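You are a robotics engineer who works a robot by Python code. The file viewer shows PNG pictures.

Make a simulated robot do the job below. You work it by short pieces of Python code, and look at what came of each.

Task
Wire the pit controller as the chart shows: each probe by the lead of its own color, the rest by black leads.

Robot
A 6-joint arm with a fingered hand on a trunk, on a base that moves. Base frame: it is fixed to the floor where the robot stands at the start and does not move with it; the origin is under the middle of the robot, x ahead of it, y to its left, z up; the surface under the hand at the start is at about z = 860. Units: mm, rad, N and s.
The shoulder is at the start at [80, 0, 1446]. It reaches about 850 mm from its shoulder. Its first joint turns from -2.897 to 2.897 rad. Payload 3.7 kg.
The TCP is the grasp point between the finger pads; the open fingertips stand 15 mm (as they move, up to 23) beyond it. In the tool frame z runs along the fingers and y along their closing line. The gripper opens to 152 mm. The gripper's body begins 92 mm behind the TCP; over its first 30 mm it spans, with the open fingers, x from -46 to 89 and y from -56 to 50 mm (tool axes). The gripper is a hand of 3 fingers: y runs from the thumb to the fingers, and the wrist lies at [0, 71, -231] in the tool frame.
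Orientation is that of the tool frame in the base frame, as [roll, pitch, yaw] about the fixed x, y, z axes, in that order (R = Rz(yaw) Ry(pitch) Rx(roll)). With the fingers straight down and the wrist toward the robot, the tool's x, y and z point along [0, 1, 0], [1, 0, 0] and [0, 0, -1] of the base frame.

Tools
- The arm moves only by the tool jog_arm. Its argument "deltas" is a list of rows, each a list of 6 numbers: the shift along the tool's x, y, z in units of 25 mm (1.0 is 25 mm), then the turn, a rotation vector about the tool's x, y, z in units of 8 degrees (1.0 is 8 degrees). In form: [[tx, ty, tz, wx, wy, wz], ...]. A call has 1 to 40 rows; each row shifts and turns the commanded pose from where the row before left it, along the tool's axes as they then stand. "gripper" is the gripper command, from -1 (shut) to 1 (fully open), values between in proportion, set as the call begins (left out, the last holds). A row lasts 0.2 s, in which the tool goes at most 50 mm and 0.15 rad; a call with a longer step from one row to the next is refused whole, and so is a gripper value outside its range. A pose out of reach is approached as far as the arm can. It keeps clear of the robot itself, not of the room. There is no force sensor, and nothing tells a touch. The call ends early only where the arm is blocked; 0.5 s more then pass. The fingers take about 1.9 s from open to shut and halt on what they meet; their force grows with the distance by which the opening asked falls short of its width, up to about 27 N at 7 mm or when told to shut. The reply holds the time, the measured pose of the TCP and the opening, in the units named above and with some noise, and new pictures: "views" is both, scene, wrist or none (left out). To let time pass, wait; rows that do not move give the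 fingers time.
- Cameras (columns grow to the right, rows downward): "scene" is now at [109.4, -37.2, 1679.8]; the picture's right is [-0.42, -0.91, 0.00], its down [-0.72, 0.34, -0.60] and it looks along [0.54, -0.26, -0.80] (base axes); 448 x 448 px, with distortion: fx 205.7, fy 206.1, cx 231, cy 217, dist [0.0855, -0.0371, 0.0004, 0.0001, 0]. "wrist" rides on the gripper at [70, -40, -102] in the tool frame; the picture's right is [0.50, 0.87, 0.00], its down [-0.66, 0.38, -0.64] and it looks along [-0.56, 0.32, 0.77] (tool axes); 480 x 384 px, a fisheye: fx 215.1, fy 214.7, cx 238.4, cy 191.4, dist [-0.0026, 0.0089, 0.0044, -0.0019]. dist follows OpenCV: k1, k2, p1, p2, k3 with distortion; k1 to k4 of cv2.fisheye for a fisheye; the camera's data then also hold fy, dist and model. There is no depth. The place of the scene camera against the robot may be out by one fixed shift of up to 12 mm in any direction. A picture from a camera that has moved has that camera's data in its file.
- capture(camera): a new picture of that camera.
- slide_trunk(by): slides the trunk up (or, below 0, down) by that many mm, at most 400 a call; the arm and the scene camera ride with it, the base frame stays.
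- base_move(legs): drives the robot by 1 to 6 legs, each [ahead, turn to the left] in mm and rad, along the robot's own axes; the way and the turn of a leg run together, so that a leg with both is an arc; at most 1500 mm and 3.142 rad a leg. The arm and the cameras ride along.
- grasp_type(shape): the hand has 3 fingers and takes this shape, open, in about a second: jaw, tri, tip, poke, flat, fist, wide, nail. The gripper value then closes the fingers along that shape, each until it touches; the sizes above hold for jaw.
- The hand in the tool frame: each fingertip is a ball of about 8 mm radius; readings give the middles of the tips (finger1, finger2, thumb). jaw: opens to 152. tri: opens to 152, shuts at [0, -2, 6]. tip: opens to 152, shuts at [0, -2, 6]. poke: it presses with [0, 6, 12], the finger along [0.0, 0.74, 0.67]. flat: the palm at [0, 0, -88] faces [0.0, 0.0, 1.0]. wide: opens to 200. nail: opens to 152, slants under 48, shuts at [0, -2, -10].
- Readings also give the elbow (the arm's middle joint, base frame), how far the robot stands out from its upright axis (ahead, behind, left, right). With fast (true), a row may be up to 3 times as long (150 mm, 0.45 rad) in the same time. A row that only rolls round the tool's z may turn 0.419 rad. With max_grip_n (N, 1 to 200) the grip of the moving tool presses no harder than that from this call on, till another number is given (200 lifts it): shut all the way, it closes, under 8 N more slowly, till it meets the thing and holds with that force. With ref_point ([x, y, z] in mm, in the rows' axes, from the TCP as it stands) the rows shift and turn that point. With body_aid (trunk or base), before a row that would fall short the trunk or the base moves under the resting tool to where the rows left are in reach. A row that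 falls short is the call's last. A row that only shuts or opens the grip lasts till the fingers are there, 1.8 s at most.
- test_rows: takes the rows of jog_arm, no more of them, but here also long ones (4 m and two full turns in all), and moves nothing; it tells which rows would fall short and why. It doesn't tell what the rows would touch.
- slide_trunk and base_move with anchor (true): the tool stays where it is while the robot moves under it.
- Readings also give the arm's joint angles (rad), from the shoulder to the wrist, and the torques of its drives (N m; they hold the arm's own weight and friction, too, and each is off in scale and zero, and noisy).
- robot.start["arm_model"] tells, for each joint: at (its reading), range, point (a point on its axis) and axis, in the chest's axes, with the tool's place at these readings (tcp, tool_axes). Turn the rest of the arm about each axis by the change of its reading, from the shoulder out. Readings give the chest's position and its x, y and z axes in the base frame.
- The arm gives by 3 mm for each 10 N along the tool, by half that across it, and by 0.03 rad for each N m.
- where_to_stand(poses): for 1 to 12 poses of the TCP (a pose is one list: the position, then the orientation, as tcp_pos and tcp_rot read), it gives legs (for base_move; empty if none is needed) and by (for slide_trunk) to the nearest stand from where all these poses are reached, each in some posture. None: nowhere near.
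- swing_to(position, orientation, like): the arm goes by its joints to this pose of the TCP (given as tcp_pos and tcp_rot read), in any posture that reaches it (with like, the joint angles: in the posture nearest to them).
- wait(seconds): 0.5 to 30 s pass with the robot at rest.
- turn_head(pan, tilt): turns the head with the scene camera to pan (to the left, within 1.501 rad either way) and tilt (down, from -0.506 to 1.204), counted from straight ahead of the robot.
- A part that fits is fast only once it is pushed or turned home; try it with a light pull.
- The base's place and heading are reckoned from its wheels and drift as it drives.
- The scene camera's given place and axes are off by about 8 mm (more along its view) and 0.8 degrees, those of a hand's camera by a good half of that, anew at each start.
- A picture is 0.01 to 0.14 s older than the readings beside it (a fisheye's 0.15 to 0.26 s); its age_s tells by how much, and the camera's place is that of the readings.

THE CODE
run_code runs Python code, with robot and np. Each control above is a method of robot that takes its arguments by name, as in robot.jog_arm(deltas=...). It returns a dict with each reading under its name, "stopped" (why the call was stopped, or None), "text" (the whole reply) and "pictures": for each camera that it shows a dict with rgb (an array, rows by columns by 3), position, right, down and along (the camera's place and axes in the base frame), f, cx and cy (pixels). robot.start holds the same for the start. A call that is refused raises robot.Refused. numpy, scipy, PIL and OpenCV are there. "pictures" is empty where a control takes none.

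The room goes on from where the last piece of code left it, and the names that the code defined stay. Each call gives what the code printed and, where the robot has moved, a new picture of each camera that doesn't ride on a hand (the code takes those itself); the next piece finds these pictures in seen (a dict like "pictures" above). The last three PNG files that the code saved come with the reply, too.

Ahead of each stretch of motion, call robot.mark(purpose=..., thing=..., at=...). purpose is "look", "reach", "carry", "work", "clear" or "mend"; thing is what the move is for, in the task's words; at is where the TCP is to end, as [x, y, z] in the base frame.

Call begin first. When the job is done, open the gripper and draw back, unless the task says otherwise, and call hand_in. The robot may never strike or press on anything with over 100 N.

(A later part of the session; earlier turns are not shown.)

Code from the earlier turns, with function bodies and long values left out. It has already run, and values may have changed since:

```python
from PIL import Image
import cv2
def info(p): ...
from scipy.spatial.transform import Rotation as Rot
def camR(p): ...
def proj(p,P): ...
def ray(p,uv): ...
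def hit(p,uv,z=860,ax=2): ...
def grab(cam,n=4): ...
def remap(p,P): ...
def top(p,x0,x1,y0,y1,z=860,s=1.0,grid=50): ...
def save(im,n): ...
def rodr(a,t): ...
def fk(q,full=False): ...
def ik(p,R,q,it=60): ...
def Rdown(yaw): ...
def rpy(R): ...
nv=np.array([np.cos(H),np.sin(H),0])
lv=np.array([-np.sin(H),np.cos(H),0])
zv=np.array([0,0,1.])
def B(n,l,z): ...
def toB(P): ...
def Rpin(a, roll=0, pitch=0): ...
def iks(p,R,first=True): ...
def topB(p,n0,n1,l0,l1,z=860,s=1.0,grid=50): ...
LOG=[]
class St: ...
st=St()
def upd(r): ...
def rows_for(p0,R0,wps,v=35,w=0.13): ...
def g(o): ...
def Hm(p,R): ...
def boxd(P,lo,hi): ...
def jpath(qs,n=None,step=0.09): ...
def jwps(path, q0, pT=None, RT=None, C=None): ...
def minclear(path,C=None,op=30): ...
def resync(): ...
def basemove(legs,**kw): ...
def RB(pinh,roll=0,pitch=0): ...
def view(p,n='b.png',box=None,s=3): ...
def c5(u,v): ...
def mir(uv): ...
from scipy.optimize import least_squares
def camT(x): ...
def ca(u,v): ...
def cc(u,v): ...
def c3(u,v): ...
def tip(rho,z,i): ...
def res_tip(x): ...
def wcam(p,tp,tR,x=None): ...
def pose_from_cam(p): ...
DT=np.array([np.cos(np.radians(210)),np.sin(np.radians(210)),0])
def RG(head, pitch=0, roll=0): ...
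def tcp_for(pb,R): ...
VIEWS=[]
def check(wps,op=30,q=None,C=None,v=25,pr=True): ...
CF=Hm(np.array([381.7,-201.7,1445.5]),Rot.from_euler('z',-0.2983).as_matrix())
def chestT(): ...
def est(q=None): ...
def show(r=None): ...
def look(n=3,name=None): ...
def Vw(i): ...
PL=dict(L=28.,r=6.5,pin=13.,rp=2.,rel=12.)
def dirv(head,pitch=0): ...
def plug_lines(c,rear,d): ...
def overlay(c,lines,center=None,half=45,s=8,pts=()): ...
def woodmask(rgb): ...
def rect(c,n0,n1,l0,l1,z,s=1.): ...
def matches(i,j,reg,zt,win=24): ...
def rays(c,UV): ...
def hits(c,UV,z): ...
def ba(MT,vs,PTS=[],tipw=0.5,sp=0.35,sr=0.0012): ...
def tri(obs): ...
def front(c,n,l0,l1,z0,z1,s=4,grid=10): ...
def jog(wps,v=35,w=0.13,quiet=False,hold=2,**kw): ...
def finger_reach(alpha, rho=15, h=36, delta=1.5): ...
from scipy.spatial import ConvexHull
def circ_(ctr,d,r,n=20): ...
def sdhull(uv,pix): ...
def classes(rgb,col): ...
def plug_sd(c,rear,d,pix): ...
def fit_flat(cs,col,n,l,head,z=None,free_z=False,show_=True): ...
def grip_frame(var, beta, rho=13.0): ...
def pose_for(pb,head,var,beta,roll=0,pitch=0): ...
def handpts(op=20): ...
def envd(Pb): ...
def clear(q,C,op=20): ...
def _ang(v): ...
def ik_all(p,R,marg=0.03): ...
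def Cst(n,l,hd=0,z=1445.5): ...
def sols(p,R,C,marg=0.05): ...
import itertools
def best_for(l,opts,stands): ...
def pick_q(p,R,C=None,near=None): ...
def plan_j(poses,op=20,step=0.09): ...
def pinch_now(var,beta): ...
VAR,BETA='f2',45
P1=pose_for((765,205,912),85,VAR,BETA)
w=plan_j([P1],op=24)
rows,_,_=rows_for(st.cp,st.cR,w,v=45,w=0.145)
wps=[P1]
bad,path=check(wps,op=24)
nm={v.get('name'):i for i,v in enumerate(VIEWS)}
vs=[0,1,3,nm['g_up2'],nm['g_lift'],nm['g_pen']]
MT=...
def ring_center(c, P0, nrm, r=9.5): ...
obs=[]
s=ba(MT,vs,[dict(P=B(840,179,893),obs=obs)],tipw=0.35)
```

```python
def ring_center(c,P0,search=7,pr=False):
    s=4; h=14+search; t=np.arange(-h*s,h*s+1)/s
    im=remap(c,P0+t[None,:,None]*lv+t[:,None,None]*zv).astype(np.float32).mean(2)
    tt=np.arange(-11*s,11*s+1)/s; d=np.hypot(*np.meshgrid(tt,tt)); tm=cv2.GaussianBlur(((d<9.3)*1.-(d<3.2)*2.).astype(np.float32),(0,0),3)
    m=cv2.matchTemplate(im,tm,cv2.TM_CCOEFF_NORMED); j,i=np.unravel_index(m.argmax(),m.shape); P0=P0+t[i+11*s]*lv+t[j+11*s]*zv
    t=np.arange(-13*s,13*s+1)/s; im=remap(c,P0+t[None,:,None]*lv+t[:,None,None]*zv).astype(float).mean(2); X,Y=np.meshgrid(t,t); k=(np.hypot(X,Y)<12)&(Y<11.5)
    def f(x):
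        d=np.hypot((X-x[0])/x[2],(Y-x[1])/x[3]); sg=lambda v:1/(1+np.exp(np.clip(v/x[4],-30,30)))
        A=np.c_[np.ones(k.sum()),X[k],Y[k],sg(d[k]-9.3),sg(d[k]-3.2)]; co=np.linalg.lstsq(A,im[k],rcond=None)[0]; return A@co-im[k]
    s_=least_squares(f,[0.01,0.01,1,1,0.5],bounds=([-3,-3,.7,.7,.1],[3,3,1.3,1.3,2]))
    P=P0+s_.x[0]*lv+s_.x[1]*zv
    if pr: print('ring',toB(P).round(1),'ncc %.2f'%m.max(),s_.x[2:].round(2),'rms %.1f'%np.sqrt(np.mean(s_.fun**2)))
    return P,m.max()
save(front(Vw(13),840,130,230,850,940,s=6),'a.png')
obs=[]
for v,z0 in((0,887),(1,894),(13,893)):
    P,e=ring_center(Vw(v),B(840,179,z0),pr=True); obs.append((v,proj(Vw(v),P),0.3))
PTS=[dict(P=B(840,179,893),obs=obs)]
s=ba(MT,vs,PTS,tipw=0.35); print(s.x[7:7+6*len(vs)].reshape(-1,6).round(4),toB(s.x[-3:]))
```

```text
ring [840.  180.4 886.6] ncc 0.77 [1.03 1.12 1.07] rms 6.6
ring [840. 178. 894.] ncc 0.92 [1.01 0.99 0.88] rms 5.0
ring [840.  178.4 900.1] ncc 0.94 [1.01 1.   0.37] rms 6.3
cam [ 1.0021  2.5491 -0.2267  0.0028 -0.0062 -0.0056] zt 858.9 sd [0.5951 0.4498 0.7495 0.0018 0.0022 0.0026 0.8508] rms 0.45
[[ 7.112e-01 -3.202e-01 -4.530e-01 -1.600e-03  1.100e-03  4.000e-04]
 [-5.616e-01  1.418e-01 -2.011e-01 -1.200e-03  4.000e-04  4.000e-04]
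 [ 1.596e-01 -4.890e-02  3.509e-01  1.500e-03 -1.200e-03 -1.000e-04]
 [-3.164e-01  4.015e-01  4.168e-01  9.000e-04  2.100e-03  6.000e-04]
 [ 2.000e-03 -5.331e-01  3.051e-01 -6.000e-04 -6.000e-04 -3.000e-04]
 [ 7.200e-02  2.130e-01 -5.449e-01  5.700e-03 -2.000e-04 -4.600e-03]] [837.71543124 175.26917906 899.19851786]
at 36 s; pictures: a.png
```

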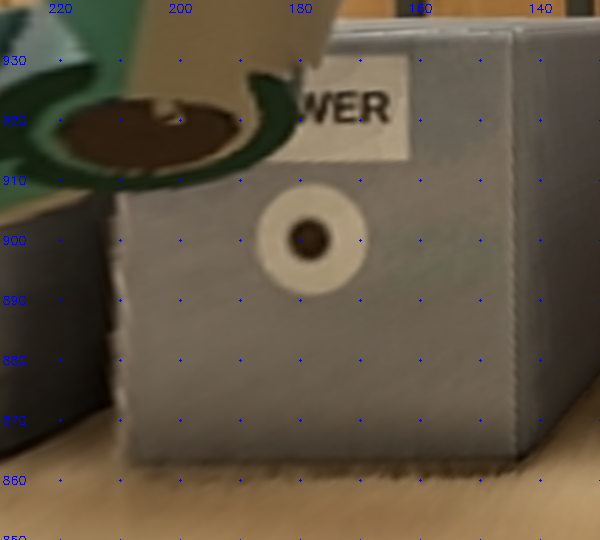

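```python
def fuse(q,rp,rR,C):
    T=C@fk(q); p=T[:3,3]; R=T[:3,:3]
    return p+0.2*(rp-p),Rot.from_rotvec(0.5*Rot.from_matrix(rR@R.T).as_rotvec()).as_matrix()@R
for v in VIEWS:
    l=min(LOG[4:],key=lambda l:np.abs(np.array(l['joint angles'])-v['q']).sum())
    v['tp'],v['tR']=fuse(v['q'],np.array(l['tcp_pos']),Rot.from_euler('xyz',l['tcp_rot']).as_matrix(),CF)
    print(v.get('name'),np.degrees(Rot.from_matrix(Rot.from_euler('xyz',l['tcp_rot']).as_matrix()@(CF@fk(v['q']))[:3,:3].T).as_rotvec()).round(2),end='; ')
def est(q=None):
    if q is not None: T=CF@fk(q); return T[:3,3],T[:3,:3]
    return fuse(st.q,st.p,st.R,CF)
def look(n=3,name=None):
    p=grab('wrist',n); p['tp'],p['tR']=est()
    p['cp']=st.cp.copy(); p['cR']=st.cR.copy(); p['q']=st.q.copy(); p['tips']=st.tips.copy(); p['name']=name; p['CF']=CF.copy()
    VIEWS.append(p); return wcam(p,p['tp'],p['tR'])
s=ba(MT,vs,PTS,tipw=0.35,sp=0.5,sr=0.0015); print(s.x[7:7+6*len(vs)].reshape(-1,6).round(4),toB(s.x[-3:]))
XC=s.x[:6].copy()
for L_,r_ in((28,6.5),(28,6.2),(28,6.0),(27,6.2),(29,6.2)):
    PL['L'],PL['r']=L_,r_; x=fit_flat([Vw(0),Vw(1),Vw(3),Vw(12),Vw(13)],'yellow',722,197.5,89,free_z=True,show_=False)
PL['L'],PL['r']=28,6.3
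x=fit_flat([Vw(0),Vw(12),Vw(13)],'yellow',722,197.5,89,free_z=True)
```

```text
None [-0.11 -0.15 -0.15]; None [-0.02  0.1  -0.08]; g_pre [ 0.02 -0.13 -0.02]; g_pre2 [0.13 0.05 0.01]; g_down [ 0.04 -0.03  0.03]; g_closed [ 0.04 -0.03  0.03]; g_up [ 0.02 -0.12  0.05]; g_down2 [ 0.07  0.01 -0.01]; g_closed2 [ 0.07 -0.01 -0.  ]; g_up2 [-0.03 -0.03 -0.05]; g_down3 [-0.06 -0.09 -0.1 ]; g_closed3 [-0.04 -0.08 -0.05]; g_lift [-0.1   0.06 -0.11]; g_pen [-0.01  0.09 -0.04]; cam [ 8.2100e-02  2.6096e+00  1.8450e-01  1.5000e-03 -5.7000e-03 -8.4000e-03] zt 860.41 sd [0.678  0.4928 0.8899 0.0017 0.0022 0.0031 0.9814] rms 0.43
[[ 1.2241e+00 -2.2370e-01 -1.0597e+00 -1.0000e-03  3.1000e-03  7.0000e-04]
 [-2.1450e-01 -6.2500e-02 -2.7220e-01 -1.5000e-03 -1.0000e-04  3.0000e-04]
 [-6.9000e-03  1.9630e-01  3.6350e-01 -5.0000e-04  5.0000e-04 -1.5000e-03]
 [ 4.9000e-03  2.4710e-01  7.6100e-01  5.0000e-04  1.0000e-04  1.2000e-03]
 [-2.6990e-01 -8.3330e-01  3.6640e-01  5.0000e-04 -8.0000e-04 -1.0000e-04]
 [-2.6300e-02  3.5710e-01 -4.0820e-01  3.2000e-03 -1.5000e-03 -2.8000e-03]] [837.10699943 175.52653633 900.24532054]
plug yellow rear n,l [721.2 197. ] head 88.6 z 864.3 rms 0.26
plug yellow rear n,l [721.5 196.8] head 88.4 z 865.0 rms 0.24
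plug yellow rear n,l [721.7 196.5] head 88.3 z 865.4 rms 0.23
plug yellow rear n,l [721.6 197.1] head 88.4 z 865.1 rms 0.24
plug yellow rear n,l [721.4 196.4] head 88.4 z 864.8 rms 0.24
plug yellow rear n,l [720.5 198. ] head 86.9 z 863.6 rms 0.20
at 36 s; pictures: fit.png
```

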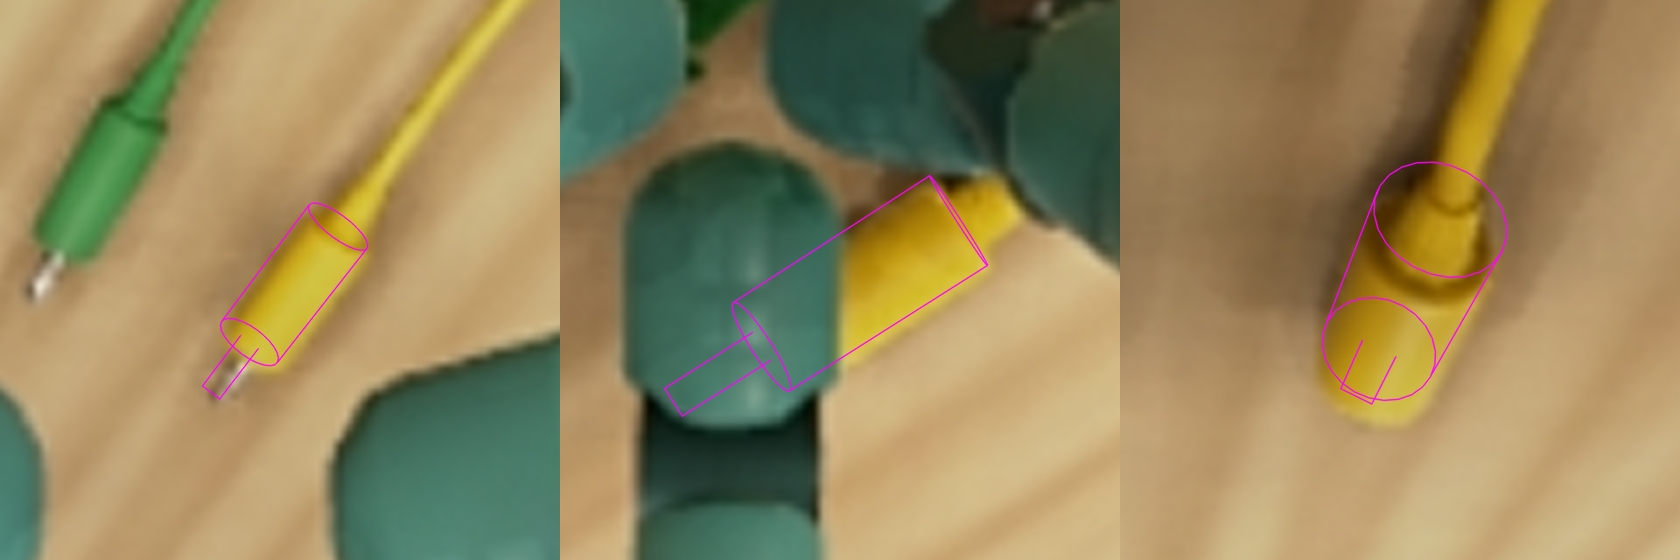

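```python
from scipy.ndimage import map_coordinates
ZT=860.3; PL.update(L=28.,r=6.2)
def samp(img,uv): return np.stack([map_coordinates(img[...,k],[uv[...,1],uv[...,0]],order=1,mode='nearest') for k in range(3)],-1)
def sil_pts(c,rear,d):
    # points on the outline (3-D, in plug coordinates) and whether they are outline or rear-face edge
    L,r=PL['L'],PL['r']; v=c['position']-(rear+d*L/2); e1=v-(v@d)*d; h=np.linalg.norm(e1); e1/=h; e2=np.cross(d,e1)
    t0=np.arccos(min(r/h,0.999)); out=[]
    for sg in(1,-1):
        for a in np.linspace(1.5,L-1.5,10): out.append((a,sg*t0))
    behind=(c['position']-rear)@d<0; ahead=(c['position']-rear)@d>L
    ts=np.linspace(-t0,t0,13)[1:-1]; tb=np.linspace(t0,2*np.pi-t0,13)[1:-1]
    out+=[(L,t) for t in(tb if ahead else ts)]; out+=[(0,t) for t in(tb if behind else ts)]
    a,t=np.array(out).T; return a,t
def sil_xyz(c,rear,d,a,t):
    v=c['position']-(rear+d*PL['L']/2); e1=v-(v@d)*d; e1/=np.linalg.norm(e1); e2=np.cross(d,e1)
    return rear+a[:,None]*d+PL['r']*(np.cos(t)[:,None]*e1+np.sin(t)[:,None]*e2)
def edge_meas(c,rear,d,col,rng=3.,ignore=True):
    a,t=sil_pts(c,rear,d); uv=proj(c,sil_xyz(c,rear,d,a,t)); L,r=PL['L'],PL['r']
    eq=ConvexHull(proj(c,np.vstack([circ_(rear,d,r,40),circ_(rear+d*L,d,r,40)]))).equations
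    nr=eq[(uv@eq[:,:2].T+eq[:,2]).argmax(1),:2]
    k=(sdhull(proj(c,np.vstack([circ_(rear,d,3.8),circ_(rear-d*25,d,3.8)])),uv+nr*1.5)>1)&(sdhull(proj(c,np.vstack([circ_(rear+d*L,d,2),circ_(rear+d*(L+13),d,2)])),uv+nr*1.5)>0.7)
    p,ign=classes(c['rgb'],col); s=np.arange(-rng-1,rng+1.01,0.25); U=uv[:,None]+s[None,:,None]*nr[:,None]
    img=np.log(c['rgb'].astype(float)+12); pr=samp(img,U); lum=pr.mean(2,keepdims=True); wl=1.0 if col in('black','white') else 0.25
    pr=(pr-lum)+wl*lum; gr=pr[:,6:]-pr[:,:-6]; gm=np.linalg.norm(gr,axis=2); sm=s[3:-3]
    pp=map_coordinates(p,[U[...,1],U[...,0]],order=1); gm=gm*np.clip(0.35+3*(pp[:,:-6]-pp[:,6:]),0,1)
    j=gm.argmax(1); off=np.zeros(len(uv))
    for i in range(len(uv)):
        w=np.clip(gm[i]-0.6*gm[i,j[i]],0,None)*(np.abs(sm-sm[j[i]])<1.3); off[i]=(w*sm).sum()/max(w.sum(),1e-9)
    E=uv+off[:,None]*nr; k&=gm.max(1)>0.06
    if ignore:
        for o in(-1,0,1.5): k&=map_coordinates(ign.astype(float),[(E+o*nr)[:,1],(E+o*nr)[:,0]],order=0)<0.5
    return a[k],t[k],E[k],nr[k]
def fit_plug(cs,col,x0,mk,prior=None,rngs=(5,3,2,1.5),ignore=True):
    x=np.array(x0,float)
    for rng in rngs:
        ms=[edge_meas(c,*mk(x),col,rng,ignore) for c in cs]
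        def f(y):
            rear,d=mk(y); r=[((proj(c,sil_xyz(c,rear,d,a,t))-E)*nr).sum(1)/0.3 for c,(a,t,E,nr) in zip(cs,ms)]
            return np.concatenate(r+[(y-x0)/(np.array(prior) if prior is not None else 30.)])
        s=least_squares(f,x,loss='cauchy',f_scale=max(1,rng/1.5)); x=s.x
    sd=np.sqrt(np.diag(np.linalg.inv(s.jac.T@s.jac))); return x,sd,ms,np.median(np.abs(s.fun))*0.3
def draw_fit(cs,rear,d,ms,half=32,s=8):
    out=[]
    for c,m in zip(cs,ms):
        ctr=proj(c,rear+d*16); im=overlay(c,plug_lines(c,rear,d),center=ctr,half=half,s=s); x0,y0=int(ctr[0]-half),int(ctr[1]-half)
        for e in m[2]: cv2.circle(im,(int((e[0]-x0)*s+(s-1)/2),int((e[1]-y0)*s+(s-1)/2)),2,(0,255,255),-1)
        out.append(im)
    return np.hstack(out)
def fit_flat(cs,col,n,l,head,z=None,free_z=False,show_=True,rngs=(5,3,2,1.5)):
    cs=[cs] if isinstance(cs,dict) else cs; z=ZT+PL['r'] if z is None else z
    mk=lambda x:(B(x[0],x[1],x[3]),dirv(x[2]))
    x,sd,ms,e=fit_plug(cs,col,np.array([n,l,head,z]),mk,prior=[20,20,20,5 if free_z else 0.01],rngs=rngs)
    print('plug',col,'rear n,l,head,z',x.round(1),'sd',sd.round(2),'med %.2f'%e,[len(m[0]) for m in ms])
    if show_: save(draw_fit(cs,*mk(x),ms),'fit.png')
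    return x
for L_,r_ in((28,6.5),(28,6.2),(28,6.0),(27,6.2),(29,6.2)):
    PL['L'],PL['r']=L_,r_; x=fit_flat([Vw(0),Vw(1),Vw(3),Vw(12),Vw(13)],'yellow',722,197.5,89,free_z=True,show_=False)
PL['L'],PL['r']=28,6.2
x=fit_flat([Vw(1),Vw(12),Vw(13)],'yellow',722,197.5,89,free_z=True); a=np.array(Image.open('fit.png'))
x=fit_flat([Vw(13)],'green',765,208,86); b=np.array(Image.open('fit.png')); save(np.hstack([a[:,512:],b]),'fit.png')
```

```text
plug yellow rear n,l,head,z [720.  199.2  88.3 862.8] sd [0.2  0.14 0.52 0.27] med 0.57 [34, 28, 15, 12, 33]
plug yellow rear n,l,head,z [720.7 199.   88.  864.1] sd [0.2  0.14 0.44 0.32] med 0.57 [32, 27, 12, 13, 34]
plug yellow rear n,l,head,z [721.5 198.9  88.3 865.5] sd [0.16 0.18 0.42 0.2 ] med 0.39 [32, 25, 12, 13, 34]
plug yellow rear n,l,head,z [720.7 198.9  87.9 864.2] sd [0.2  0.15 0.46 0.3 ] med 0.53 [32, 27, 16, 12, 34]
plug yellow rear n,l,head,z [720.9 198.9  88.1 864.6] sd [0.19 0.15 0.46 0.3 ] med 0.53 [32, 27, 12, 13, 34]
plug yellow rear n,l,head,z [721.4 199.1  88.4 865.2] sd [0.18 0.18 0.56 0.2 ] med 0.37 [27, 11, 34]
plug green rear n,l,head,z [763.9 207.   84.5 866.5] sd [0.16 0.44 0.53 0.01] med 0.31 [36]
at 36 s; pictures: fit.png
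```

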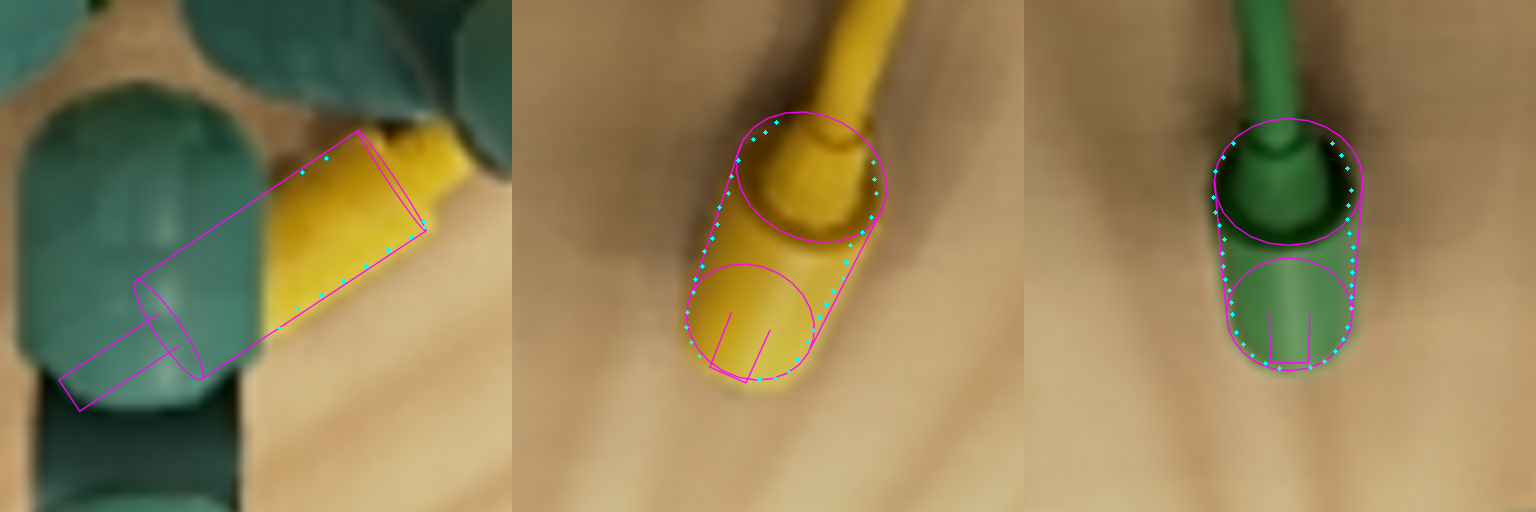

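```python
def show(r=None):
    r=r or st.r; ep,eR=est(); pn,G=grip_frame(VAR,BETA); tw=toB(ep+st.tips@eR.T)
    print('t',r['clock'],'pinch',toB(ep+eR@pn).round(1),'fk-cmd',toB(ep-st.cp).round(1),toB(np.degrees(Rot.from_matrix(eR@st.cR.T).as_rotvec())).round(2),'open',r['opening'],'tips',r['fingertips'],'tipz',tw[:,2].round(1),'\n   q',r['joint angles'],'tq',r['joint torques'])
rear=B(764,207.3,866.5); hd=84.5; d=dirv(hd); pb=toB(rear+d*7)
robot.mark(purpose='reach',thing='green lead',at=list(pose_for((pb[0],pb[1],871),hd,VAR,BETA)[0]))
jog([pose_for((pb[0],pb[1],885),hd,VAR,BETA)+(12,),pose_for((pb[0],pb[1],870),hd,VAR,BETA)+(4,)],hold=3)
V=look(3,'g_pen_down'); save(overlay(V,plug_lines(V,rear,d),center=(235,175),half=45,s=10,pts=[VIEWS[-1]['tp']+VIEWS[-1]['tR']@t for t in st.tips]),'a.png')
```

```text
t 38.2 pinch [766.2 214.  871.9] fk-cmd [ 1.5 -0.3  1.9] [ 0.2  -0.09 -0.23] open 24.5 tips [[17.4, 10.4, 6.6], [-18.3, 9.8, 6.5], [0.1, -18.3, 5.2]] tipz [868.9 890.7 870.4] 
   q [-0.747, -0.126, 0.0, 1.698, -0.255, -0.916, -1.454] tq [-1.06, 3.28, -0.83, 3.06, -0.05, 0.26, -0.14]
at 38 s; pictures: scene, a.png
```

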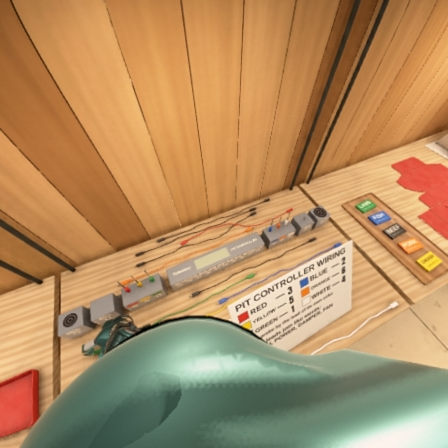

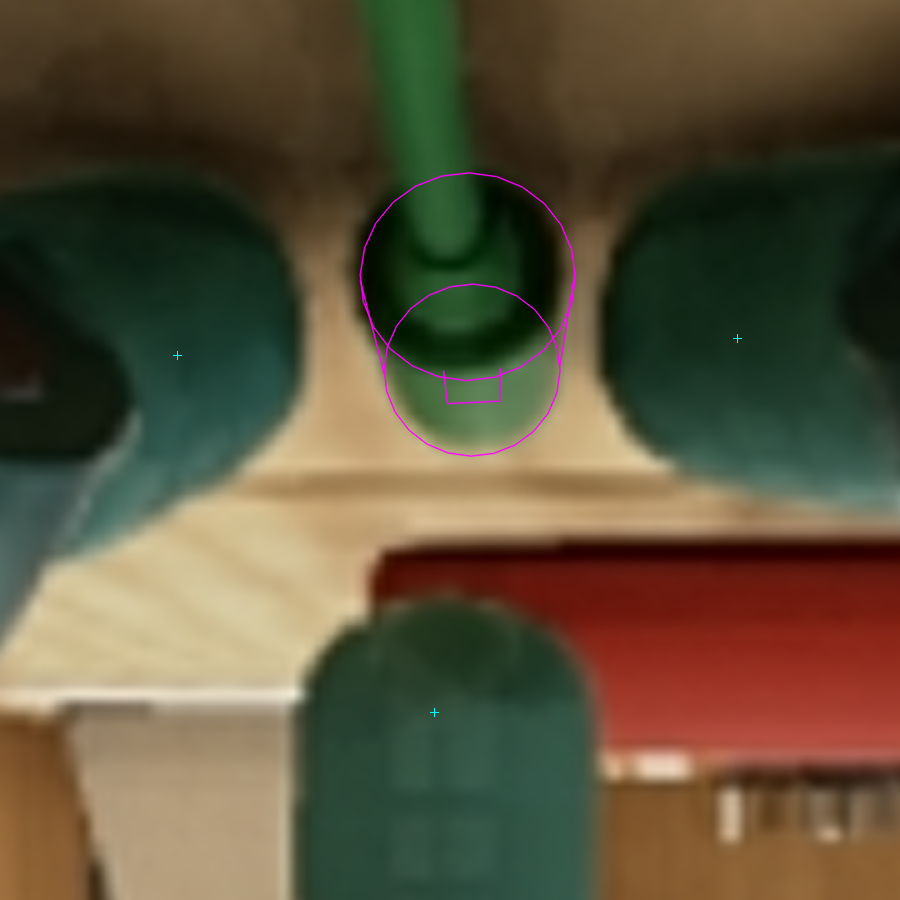

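```python
jog([(st.cp+[0,0,-1.5],st.cR,2)],hold=5,gripper=g(7),max_grip_n=15)
V=look(3,'g_pen_closed'); save(overlay(V,plug_lines(V,rear,d),center=(235,175),half=45,s=10,pts=[VIEWS[-1]['tp']+VIEWS[-1]['tR']@t for t in st.tips]),'a.png'); print(np.linalg.norm(st.tips[0]-st.tips[2]))
```

```text
t 39.8 pinch [765.6 213.5 869.4] fk-cmd [ 0.9 -0.8  0.9] [ 0.39  0.02 -0.31] open 14.8 tips [[11.0, 5.6, 3.8], [-1.5, 0.9, -0.5], [0.4, -11.0, 3.8]] tipz [870.7 879.7 871.3] 
   q [-0.745, -0.126, 0.0, 1.689, -0.251, -0.909, -1.454] tq [-0.01, 3.16, -0.61, 3.49, -0.31, 0.01, -0.28]
19.69568480657629
at 40 s; pictures: scene, a.png
```

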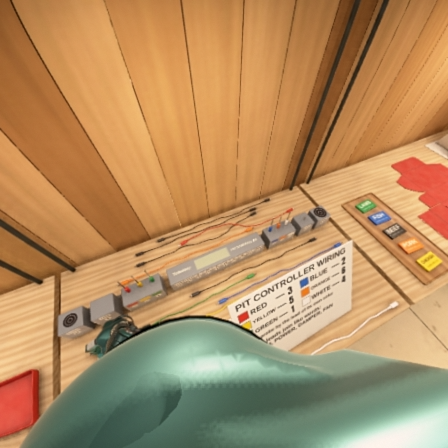

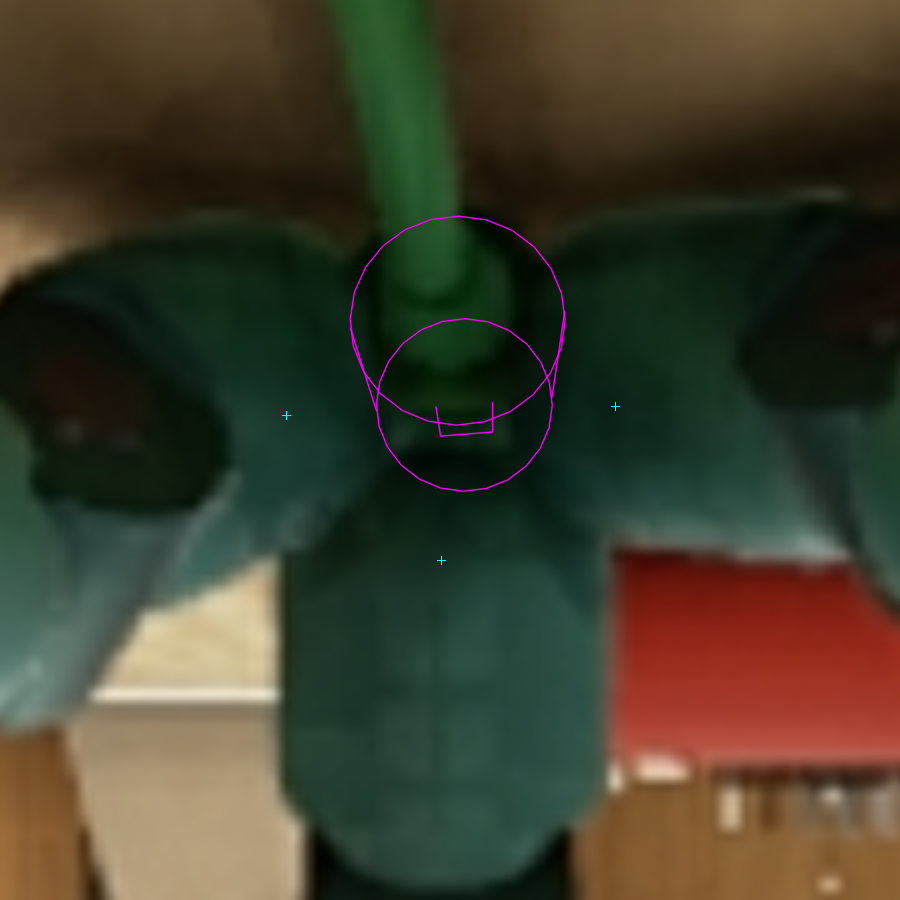

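```python
robot.mark(purpose='carry',thing='green lead',at=list(st.cp+[0,0,25]))
jog([(st.cp+[0,0,25.0],st.cR,6)],hold=3)
V=look(4,'g_pen_lift')
def bright(c,gm=0.6):
    o=dict(c); o['rgb']=(255*(c['rgb']/255.)**gm).astype(np.uint8); return o
save(overlay(bright(V),plug_lines(V,rear+[0,0,25],d),center=(235,175),half=45,s=10,pts=[VIEWS[-1]['tp']+VIEWS[-1]['tR']@t for t in st.tips]),'a.png'); print(np.linalg.norm(st.tips[0]-st.tips[2]))
```

```text
t 41.8 pinch [764.7 214.1 894.1] fk-cmd [ 0.1 -0.2  0.6] [ 0.18  0.13 -0.19] open 7.4 tips [[9.4, 5.2, 6.4], [-10.1, 6.2, 5.4], [0.7, -11.2, 6.0]] tipz [894.4 907.4 894.1] 
   q [-0.75, -0.133, 0.0, 1.791, -0.239, -1.004, -1.478] tq [-0.15, 5.4, -0.84, 5.09, 0.0, 0.89, 0.03]
18.56906028855526
at 42 s; pictures: scene, a.png
```

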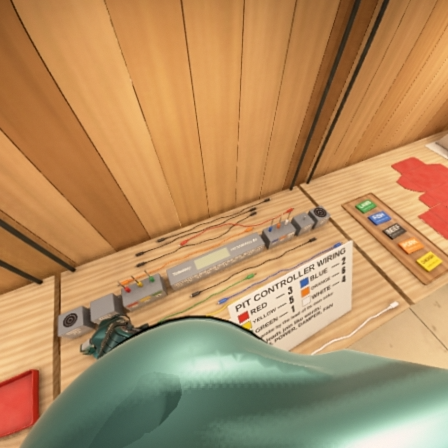

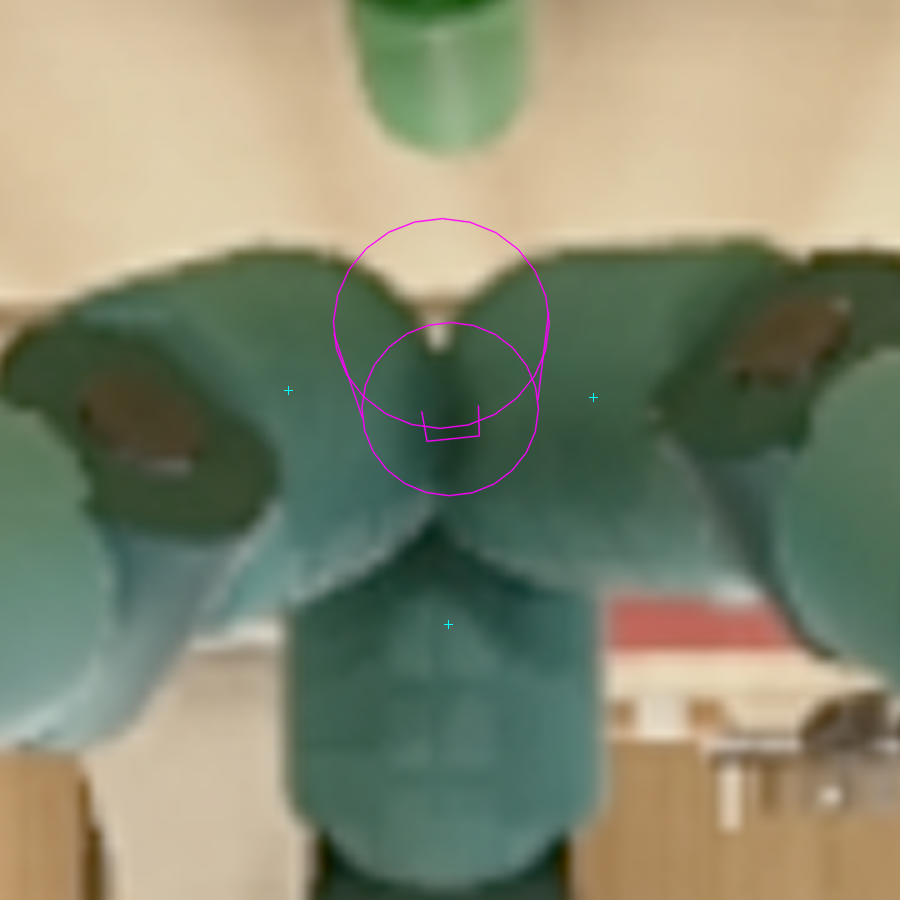

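```python
import inspect
src=inspect.getsource if False else None
def edge_meas(c,rear,d,col,rng=3.,ignore=True):
    a,t=sil_pts(c,rear,d); uv=proj(c,sil_xyz(c,rear,d,a,t)); L,r=PL['L'],PL['r']
    eq=ConvexHull(proj(c,np.vstack([circ_(rear,d,r,40),circ_(rear+d*L,d,r,40)]))).equations
    nr=eq[(uv@eq[:,:2].T+eq[:,2]).argmax(1),:2]
    k=(sdhull(proj(c,np.vstack([circ_(rear,d,3.8),circ_(rear-d*25,d,3.8)])),uv+nr*1.5)>1)&(sdhull(proj(c,np.vstack([circ_(rear+d*L,d,2),circ_(rear+d*(L+13),d,2)])),uv+nr*1.5)>0.7)
    p,ign=classes(c['rgb'],col); s=np.arange(-rng-1,rng+1.01,0.25); U=uv[:,None]+s[None,:,None]*nr[:,None]
    pr=samp(c['rgb']/128.,U); lum=pr.mean(2,keepdims=True); wl=1.0 if col in('black','white') else 0.6
    pr=(pr-lum)+wl*lum; gr=pr[:,6:]-pr[:,:-6]; gm=np.linalg.norm(gr,axis=2); sm=s[3:-3]
    pp=map_coordinates(p,[U[...,1],U[...,0]],order=1); gm=gm*np.clip(0.6+3*(pp[:,:-6]-pp[:,6:]),0,1)
    j=gm.argmax(1); off=np.zeros(len(uv))
    for i in range(len(uv)):
        w=np.clip(gm[i]-0.6*gm[i,j[i]],0,None)*(np.abs(sm-sm[j[i]])<1.3); off[i]=(w*sm).sum()/max(w.sum(),1e-9)
    E=uv+off[:,None]*nr; k&=gm.max(1)>0.06
    if ignore:
        for o in(-1,0,1.5): k&=map_coordinates(ign.astype(float),[(E+o*nr)[:,1],(E+o*nr)[:,0]],order=0)<0.5
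    return a[k],t[k],E[k],nr[k]
x=fit_flat([Vw(13)],'green',765,208,86,show_=False)
x=fit_flat([V],'green',764,207,85)
```

```text
plug green rear n,l,head,z [764.6 207.7  86.5 866.5] sd [0.12 0.39 0.39 0.01] med 0.12 [36]
plug green rear n,l,head,z [765.  208.2  85.1 866.5] sd [0.14 0.38 0.45 0.01] med 0.21 [37]
at 42 s; pictures: fit.png
```

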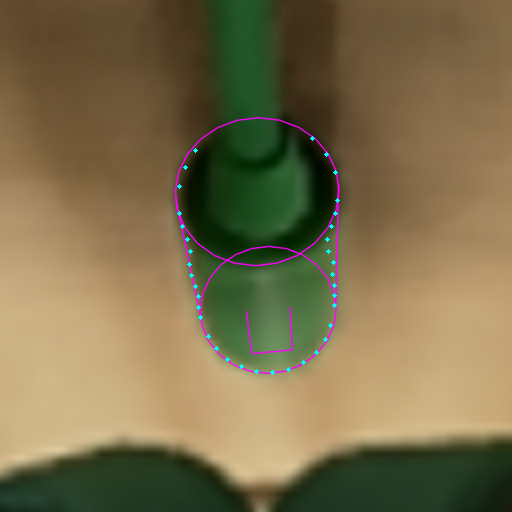

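```python
BETA=47
rear=B(765,208,866.5); hd=85.5; d=dirv(hd); pb=toB(rear+d*9); pb[0]-=0.8
robot.mark(purpose='mend',thing='green lead',at=list(pose_for((pb[0],pb[1],869),hd,VAR,BETA)[0]))
jog([pose_for((pb[0],pb[1],882),hd,VAR,BETA)+(4,),pose_for((pb[0],pb[1],869),hd,VAR,BETA)+(4,)],hold=1,gripper=g(23),max_grip_n=6)
jog([],hold=6,gripper=g(11))
def snap(name,rear=None,d=None,half=45,s=10):
    V=look(3,name); ln=plug_lines(V,rear,d) if rear is not None else [np.array([st.cp,st.cp])]
    return V,overlay(bright(V),ln,center=(235,175),half=half,s=s,pts=[VIEWS[-1]['tp']+VIEWS[-1]['tR']@t for t in st.tips])
V,im1=snap('g_pen_closed2',rear,d,half=40); print(np.linalg.norm(st.tips[0]-st.tips[2])); save(im1,'a.png')
```

```text
t 43.5 pinch [766.9 217.2 871.4] fk-cmd [1.9 0.2 2.4] [ 0.42 -0.41 -0.16] open 23.1 tips [[17.6, 10.1, 6.0], [-17.4, 9.9, 5.4], [0.0, -19.1, 5.4]] tipz [868.4 891.2 869.5] 
   q [-0.728, -0.131, 0.0, 1.679, -0.213, -0.853, -1.485] tq [-0.72, 3.39, -0.68, 2.89, -0.2, 0.1, -0.21]
t 45.2 pinch [766.2 216.5 870.1] fk-cmd [ 1.3 -0.5  1.1] [ 0.24 -0.15 -0.25] open 13.4 tips [[11.1, 7.0, 5.6], [-7.6, 4.8, 2.9], [-0.3, -12.9, 5.7]] tipz [870.5 883.4 870.4] 
   q [-0.728, -0.131, 0.0, 1.677, -0.213, -0.855, -1.485] tq [-0.85, 4.24, -0.36, 4.0, 0.01, 0.45, -0.14]
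22.93425385749447
at 45 s; pictures: scene, a.png
```

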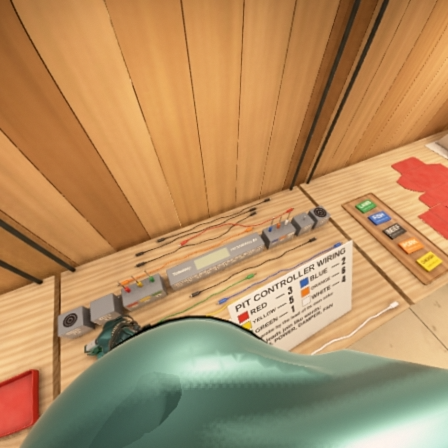

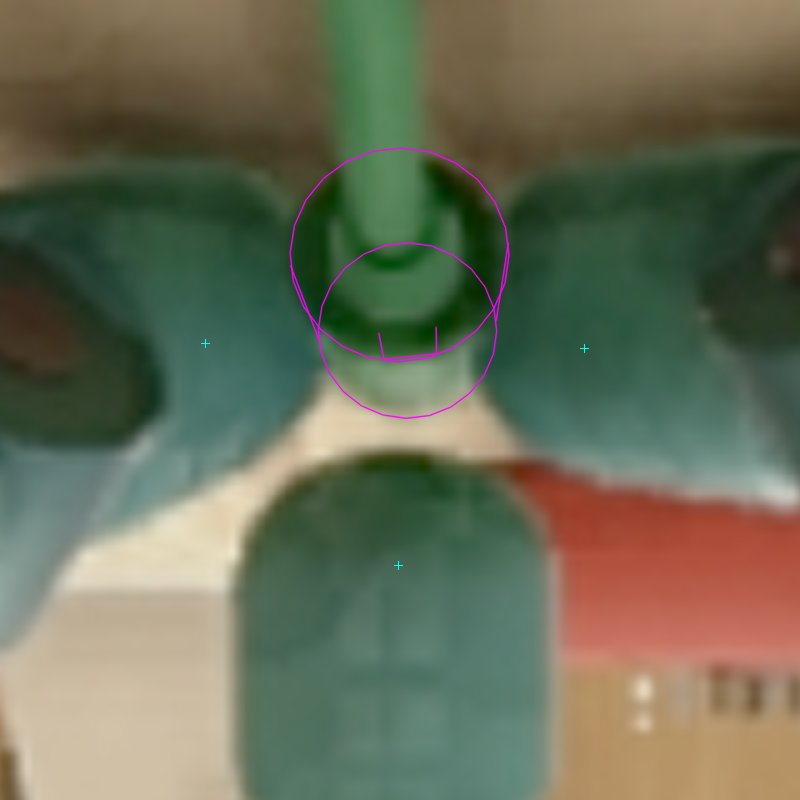

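```python
robot.mark(purpose='carry',thing='green lead',at=list(st.cp+[0,0,12]))
jog([(st.cp+[0,0,12.0],st.cR,3)],hold=2)
V,im1=snap('g_pen_lift2',rear+[0,0,11.5],d,half=40); print(np.linalg.norm(st.tips[0]-st.tips[2])); save(im1,'a.png')
```

```text
t 46.6 pinch [765.5 217.6 880.8] fk-cmd [ 0.6  0.6 -0.2] [ 0.25 -0.02 -0.11] open 11.9 tips [[10.2, 7.3, 5.7], [-11.9, 7.1, 5.9], [-0.3, -13.3, 5.9]] tipz [881.8 895.7 880.8] 
   q [-0.73, -0.134, 0.0, 1.721, -0.204, -0.897, -1.496] tq [-0.19, 5.96, -0.36, 4.7, 0.05, 0.93, -0.01]
23.122499864850255
at 47 s; pictures: scene, a.png
```

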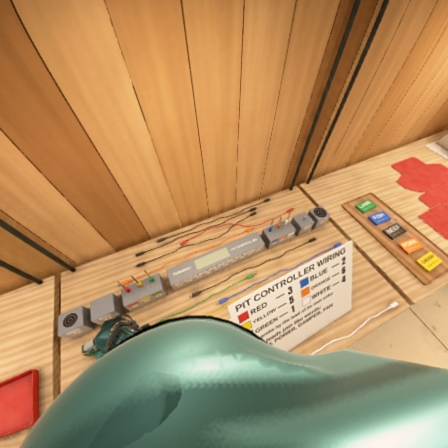

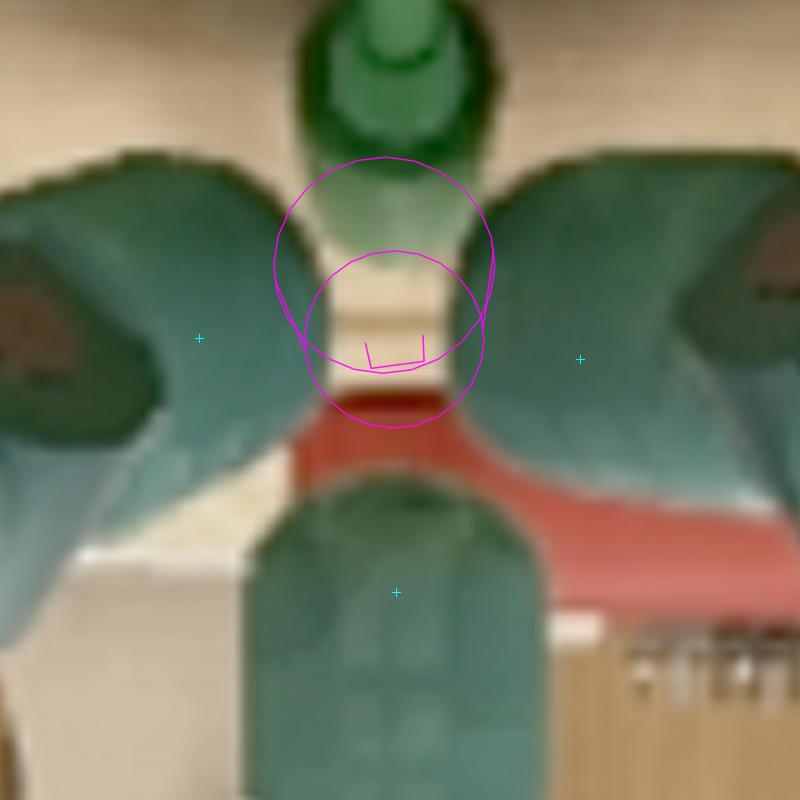

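```python
R=RG(85.5,10)
PN=DT*7+np.array([0,0,-10.])   # pinch (ball centres) in the nail shape
def tcp_n(pb,R): return B(*pb)-R@PN
wps=[(st.cp+[0,0,15],st.cR),(tcp_n((738,208,925),R),R)]
bad,path=check(wps,op=24); print(clear(path[-1],CF,152))
robot.mark(purpose='mend',thing='green lead',at=list(tcp_n((765,214,885),R)))
jog(wps,v=30,w=0.14,hold=0,gripper=g(60))
r=upd(robot.grasp_type(shape='nail'))
jog([(tcp_n((765,212,905),R),R,4)],gripper=g(26),hold=5)
V=look(3,'g_nail_pre'); view(V,box=(120,100,360,280),s=5)
x=fit_flat([V],'green',765,208,85)
```

```text
ik err 0.0000 margins [1.81 1.01 0.75 2.42 0.61 0.38] maxstep 0.09 qend [-1.05  0.14  0.    1.7  -0.44 -1.4  -2.62] {'table': 27, 'wall': 281, 'boxes': 22, 'probeL': 62, 'probeR': 491, 'chart': 92}
{'table': 37, 'wall': 274, 'boxes': 6, 'probeL': 88, 'probeR': 520, 'chart': 128}
t 49.4 pinch [743.  195.  911.5] fk-cmd [0.4 0.3 0.2] [-0.19  0.04 -0.17] open 58.7 tips [[32.0, 19.0, 6.2], [-33.4, 18.5, 6.2], [0.1, -37.4, 6.8]] tipz [917.1 907.  906.6] 
   q [-1.054, 0.145, 0.0, 1.7, -0.443, -1.4, -2.621] tq [0.24, 9.41, -0.81, 4.8, -0.3, 0.41, -0.13]
t 53.4 pinch [771.1 197.6 890.5] fk-cmd [ 1.6 -1.1 -0.7] [-0.08  0.12 -0.38] open 24.8 tips [[18.1, 9.7, -9.7], [-18.0, 10.2, -10.3], [0.7, -20.6, -9.9]] tipz [908.8 904.  903.7] 
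   q [-0.991, 0.19, 0.0, 1.559, -0.426, -1.29, -2.634] tq [-0.15, 9.24, -0.82, 5.19, -0.37, 0.52, -0.08]
plug green rear n,l,head,z [765.2 208.3  92.5 866.5] sd [0.22 0.13 2.01 0.01] med 0.10 [10]
at 53 s; pictures: scene, b.png, fit.png
```

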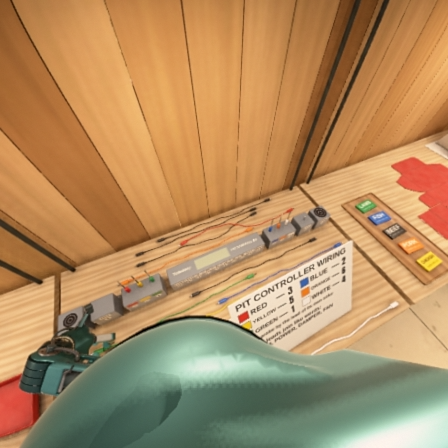

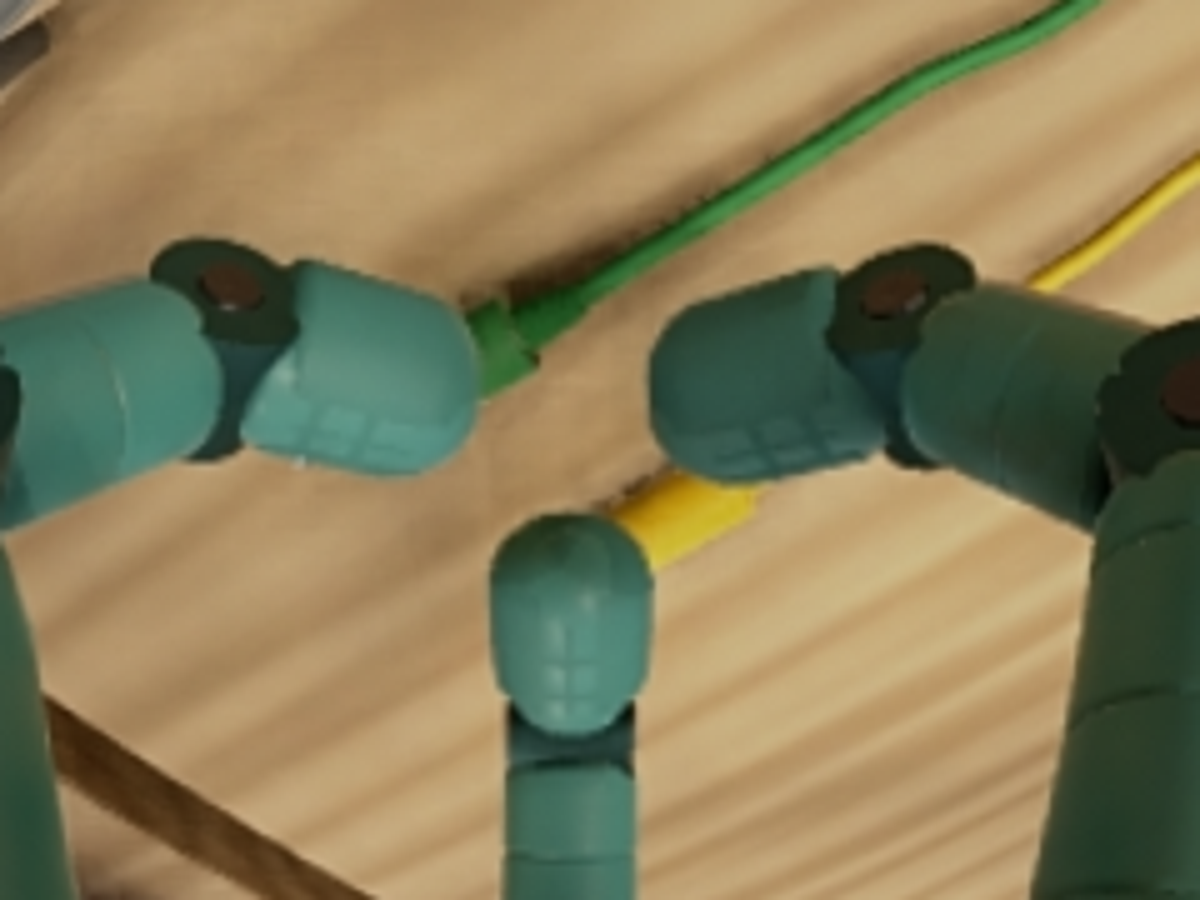

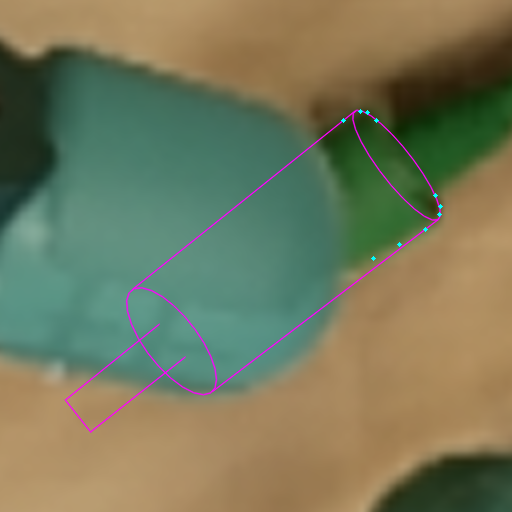

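```python
def show(r=None):
    r=r or st.r; ep,eR=est(); tw=toB(ep+st.tips@eR.T)
    print('t',r['clock'],'pinch',toB(ep+eR@PN).round(1),'fk-cmd',toB(ep-st.cp).round(1),toB(np.degrees(Rot.from_matrix(eR@st.cR.T).as_rotvec())).round(2),'open',r['opening'],'tips',r['fingertips'],'tipz',tw[:,2].round(1),'\n   q',r['joint angles'],'tq',r['joint torques'])
rear=B(765,208.2,866.5); hd=85.5; d=dirv(hd); pb=toB(rear+d*9); pb[0]-=0.8; pb[1]+=0.5
robot.mark(purpose='reach',thing='green lead',at=list(tcp_n((pb[0],pb[1],870),R)))
jog([(tcp_n((pb[0],pb[1],882),R),R,10),(tcp_n((pb[0],pb[1],870),R),R,3)],hold=2)
def snap(name,rear=None,d=None,half=45,s=10,center=(235,180)):
    V=look(3,name); ln=plug_lines(V,rear,d) if rear is not None else [np.array([st.cp,st.cp])]
    return V,overlay(bright(V,0.75),ln,center=center,half=half,s=s,pts=[VIEWS[-1]['tp']+VIEWS[-1]['tR']@t for t in st.tips])
V,im1=snap('g_nail_down',rear,d,half=70,s=7); save(im1,'a.png')
```

```text
t 55.5 pinch [765.9 217.6 870.9] fk-cmd [ 0.9 -0.1  0.9] [-0.03  0.1  -0.33] open 24.9 tips [[18.1, 9.7, -9.7], [-18.0, 10.2, -10.3], [0.7, -20.6, -9.9]] tipz [875.4 870.6 870.3] 
   q [-1.002, 0.208, 0.0, 1.407, -0.45, -1.171, -2.564] tq [-0.39, 8.81, -0.26, 4.86, -0.35, 0.52, -0.11]
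at 56 s; pictures: scene, a.png
```

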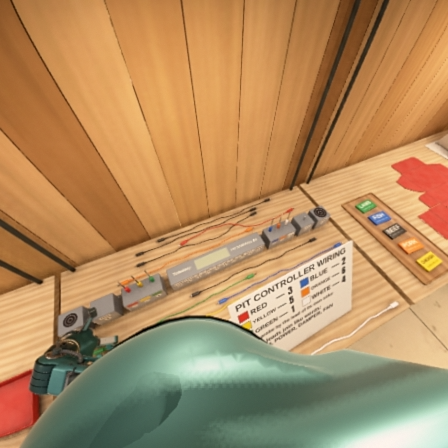

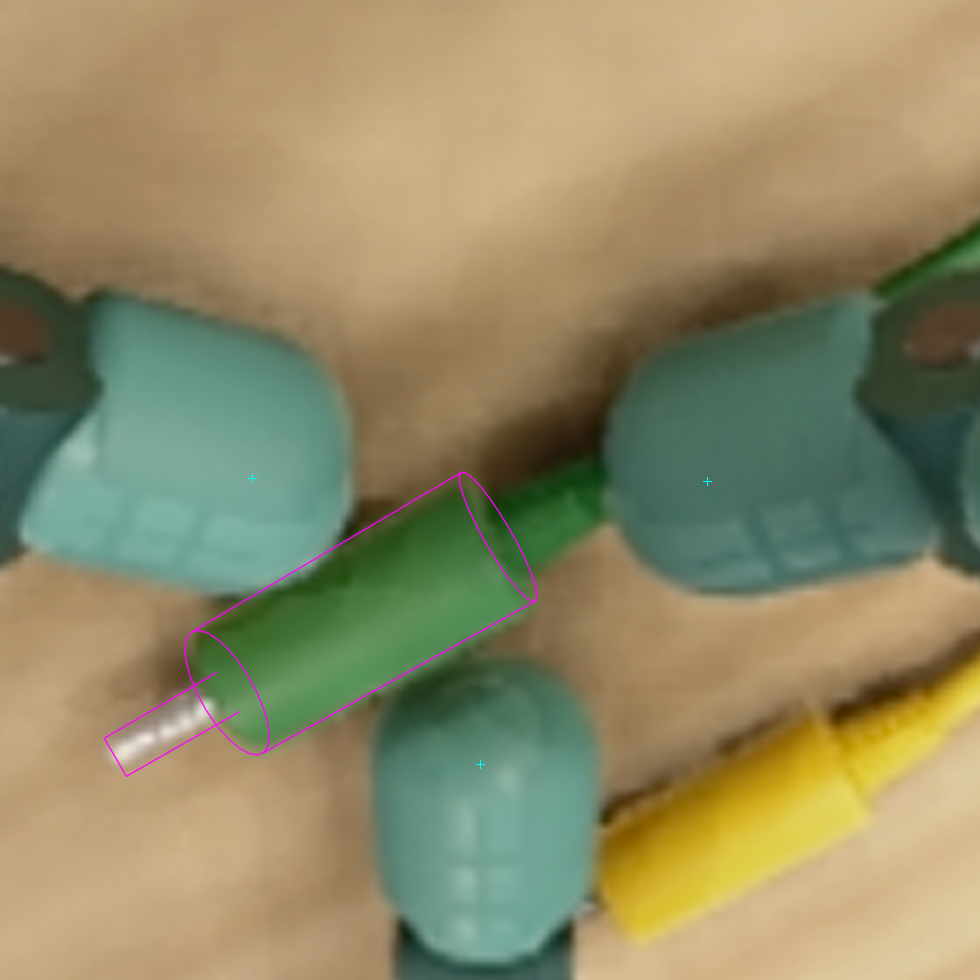

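```python
jog([(st.cp+[0,0,-2.5],st.cR,3)],hold=2)
jog([],hold=5,gripper=g(6),max_grip_n=5)
V,im1=snap('g_nail_closed',rear,d,half=60,s=8); save(im1,'a.png')
```

```text
t 56.6 pinch [766.3 218.  868.5] fk-cmd [1.3 0.3 1. ] [ 0.05  0.03 -0.24] open 26.1 tips [[18.0, 11.5, -9.5], [-17.9, 10.5, -10.6], [0.7, -20.6, -9.9]] tipz [872.9 868.5 867.9] 
   q [-1.002, 0.208, 0.0, 1.398, -0.452, -1.161, -2.56] tq [-0.71, 8.67, -0.51, 3.79, -0.17, 0.45, -0.01]
t 57.7 pinch [765.6 217.7 867.8] fk-cmd [0.6 0.1 0.3] [-0.03  0.16 -0.26] open 13.2 tips [[12.0, 7.3, -10.9], [-12.2, 7.5, -9.8], [-0.2, -14.4, -9.5]] tipz [872.4 867.7 867.2] 
   q [-1.002, 0.208, 0.0, 1.396, -0.45, -1.162, -2.56] tq [0.03, 8.89, -0.86, 4.5, -0.2, 0.56, 0.01]
at 58 s; pictures: scene, a.png
```

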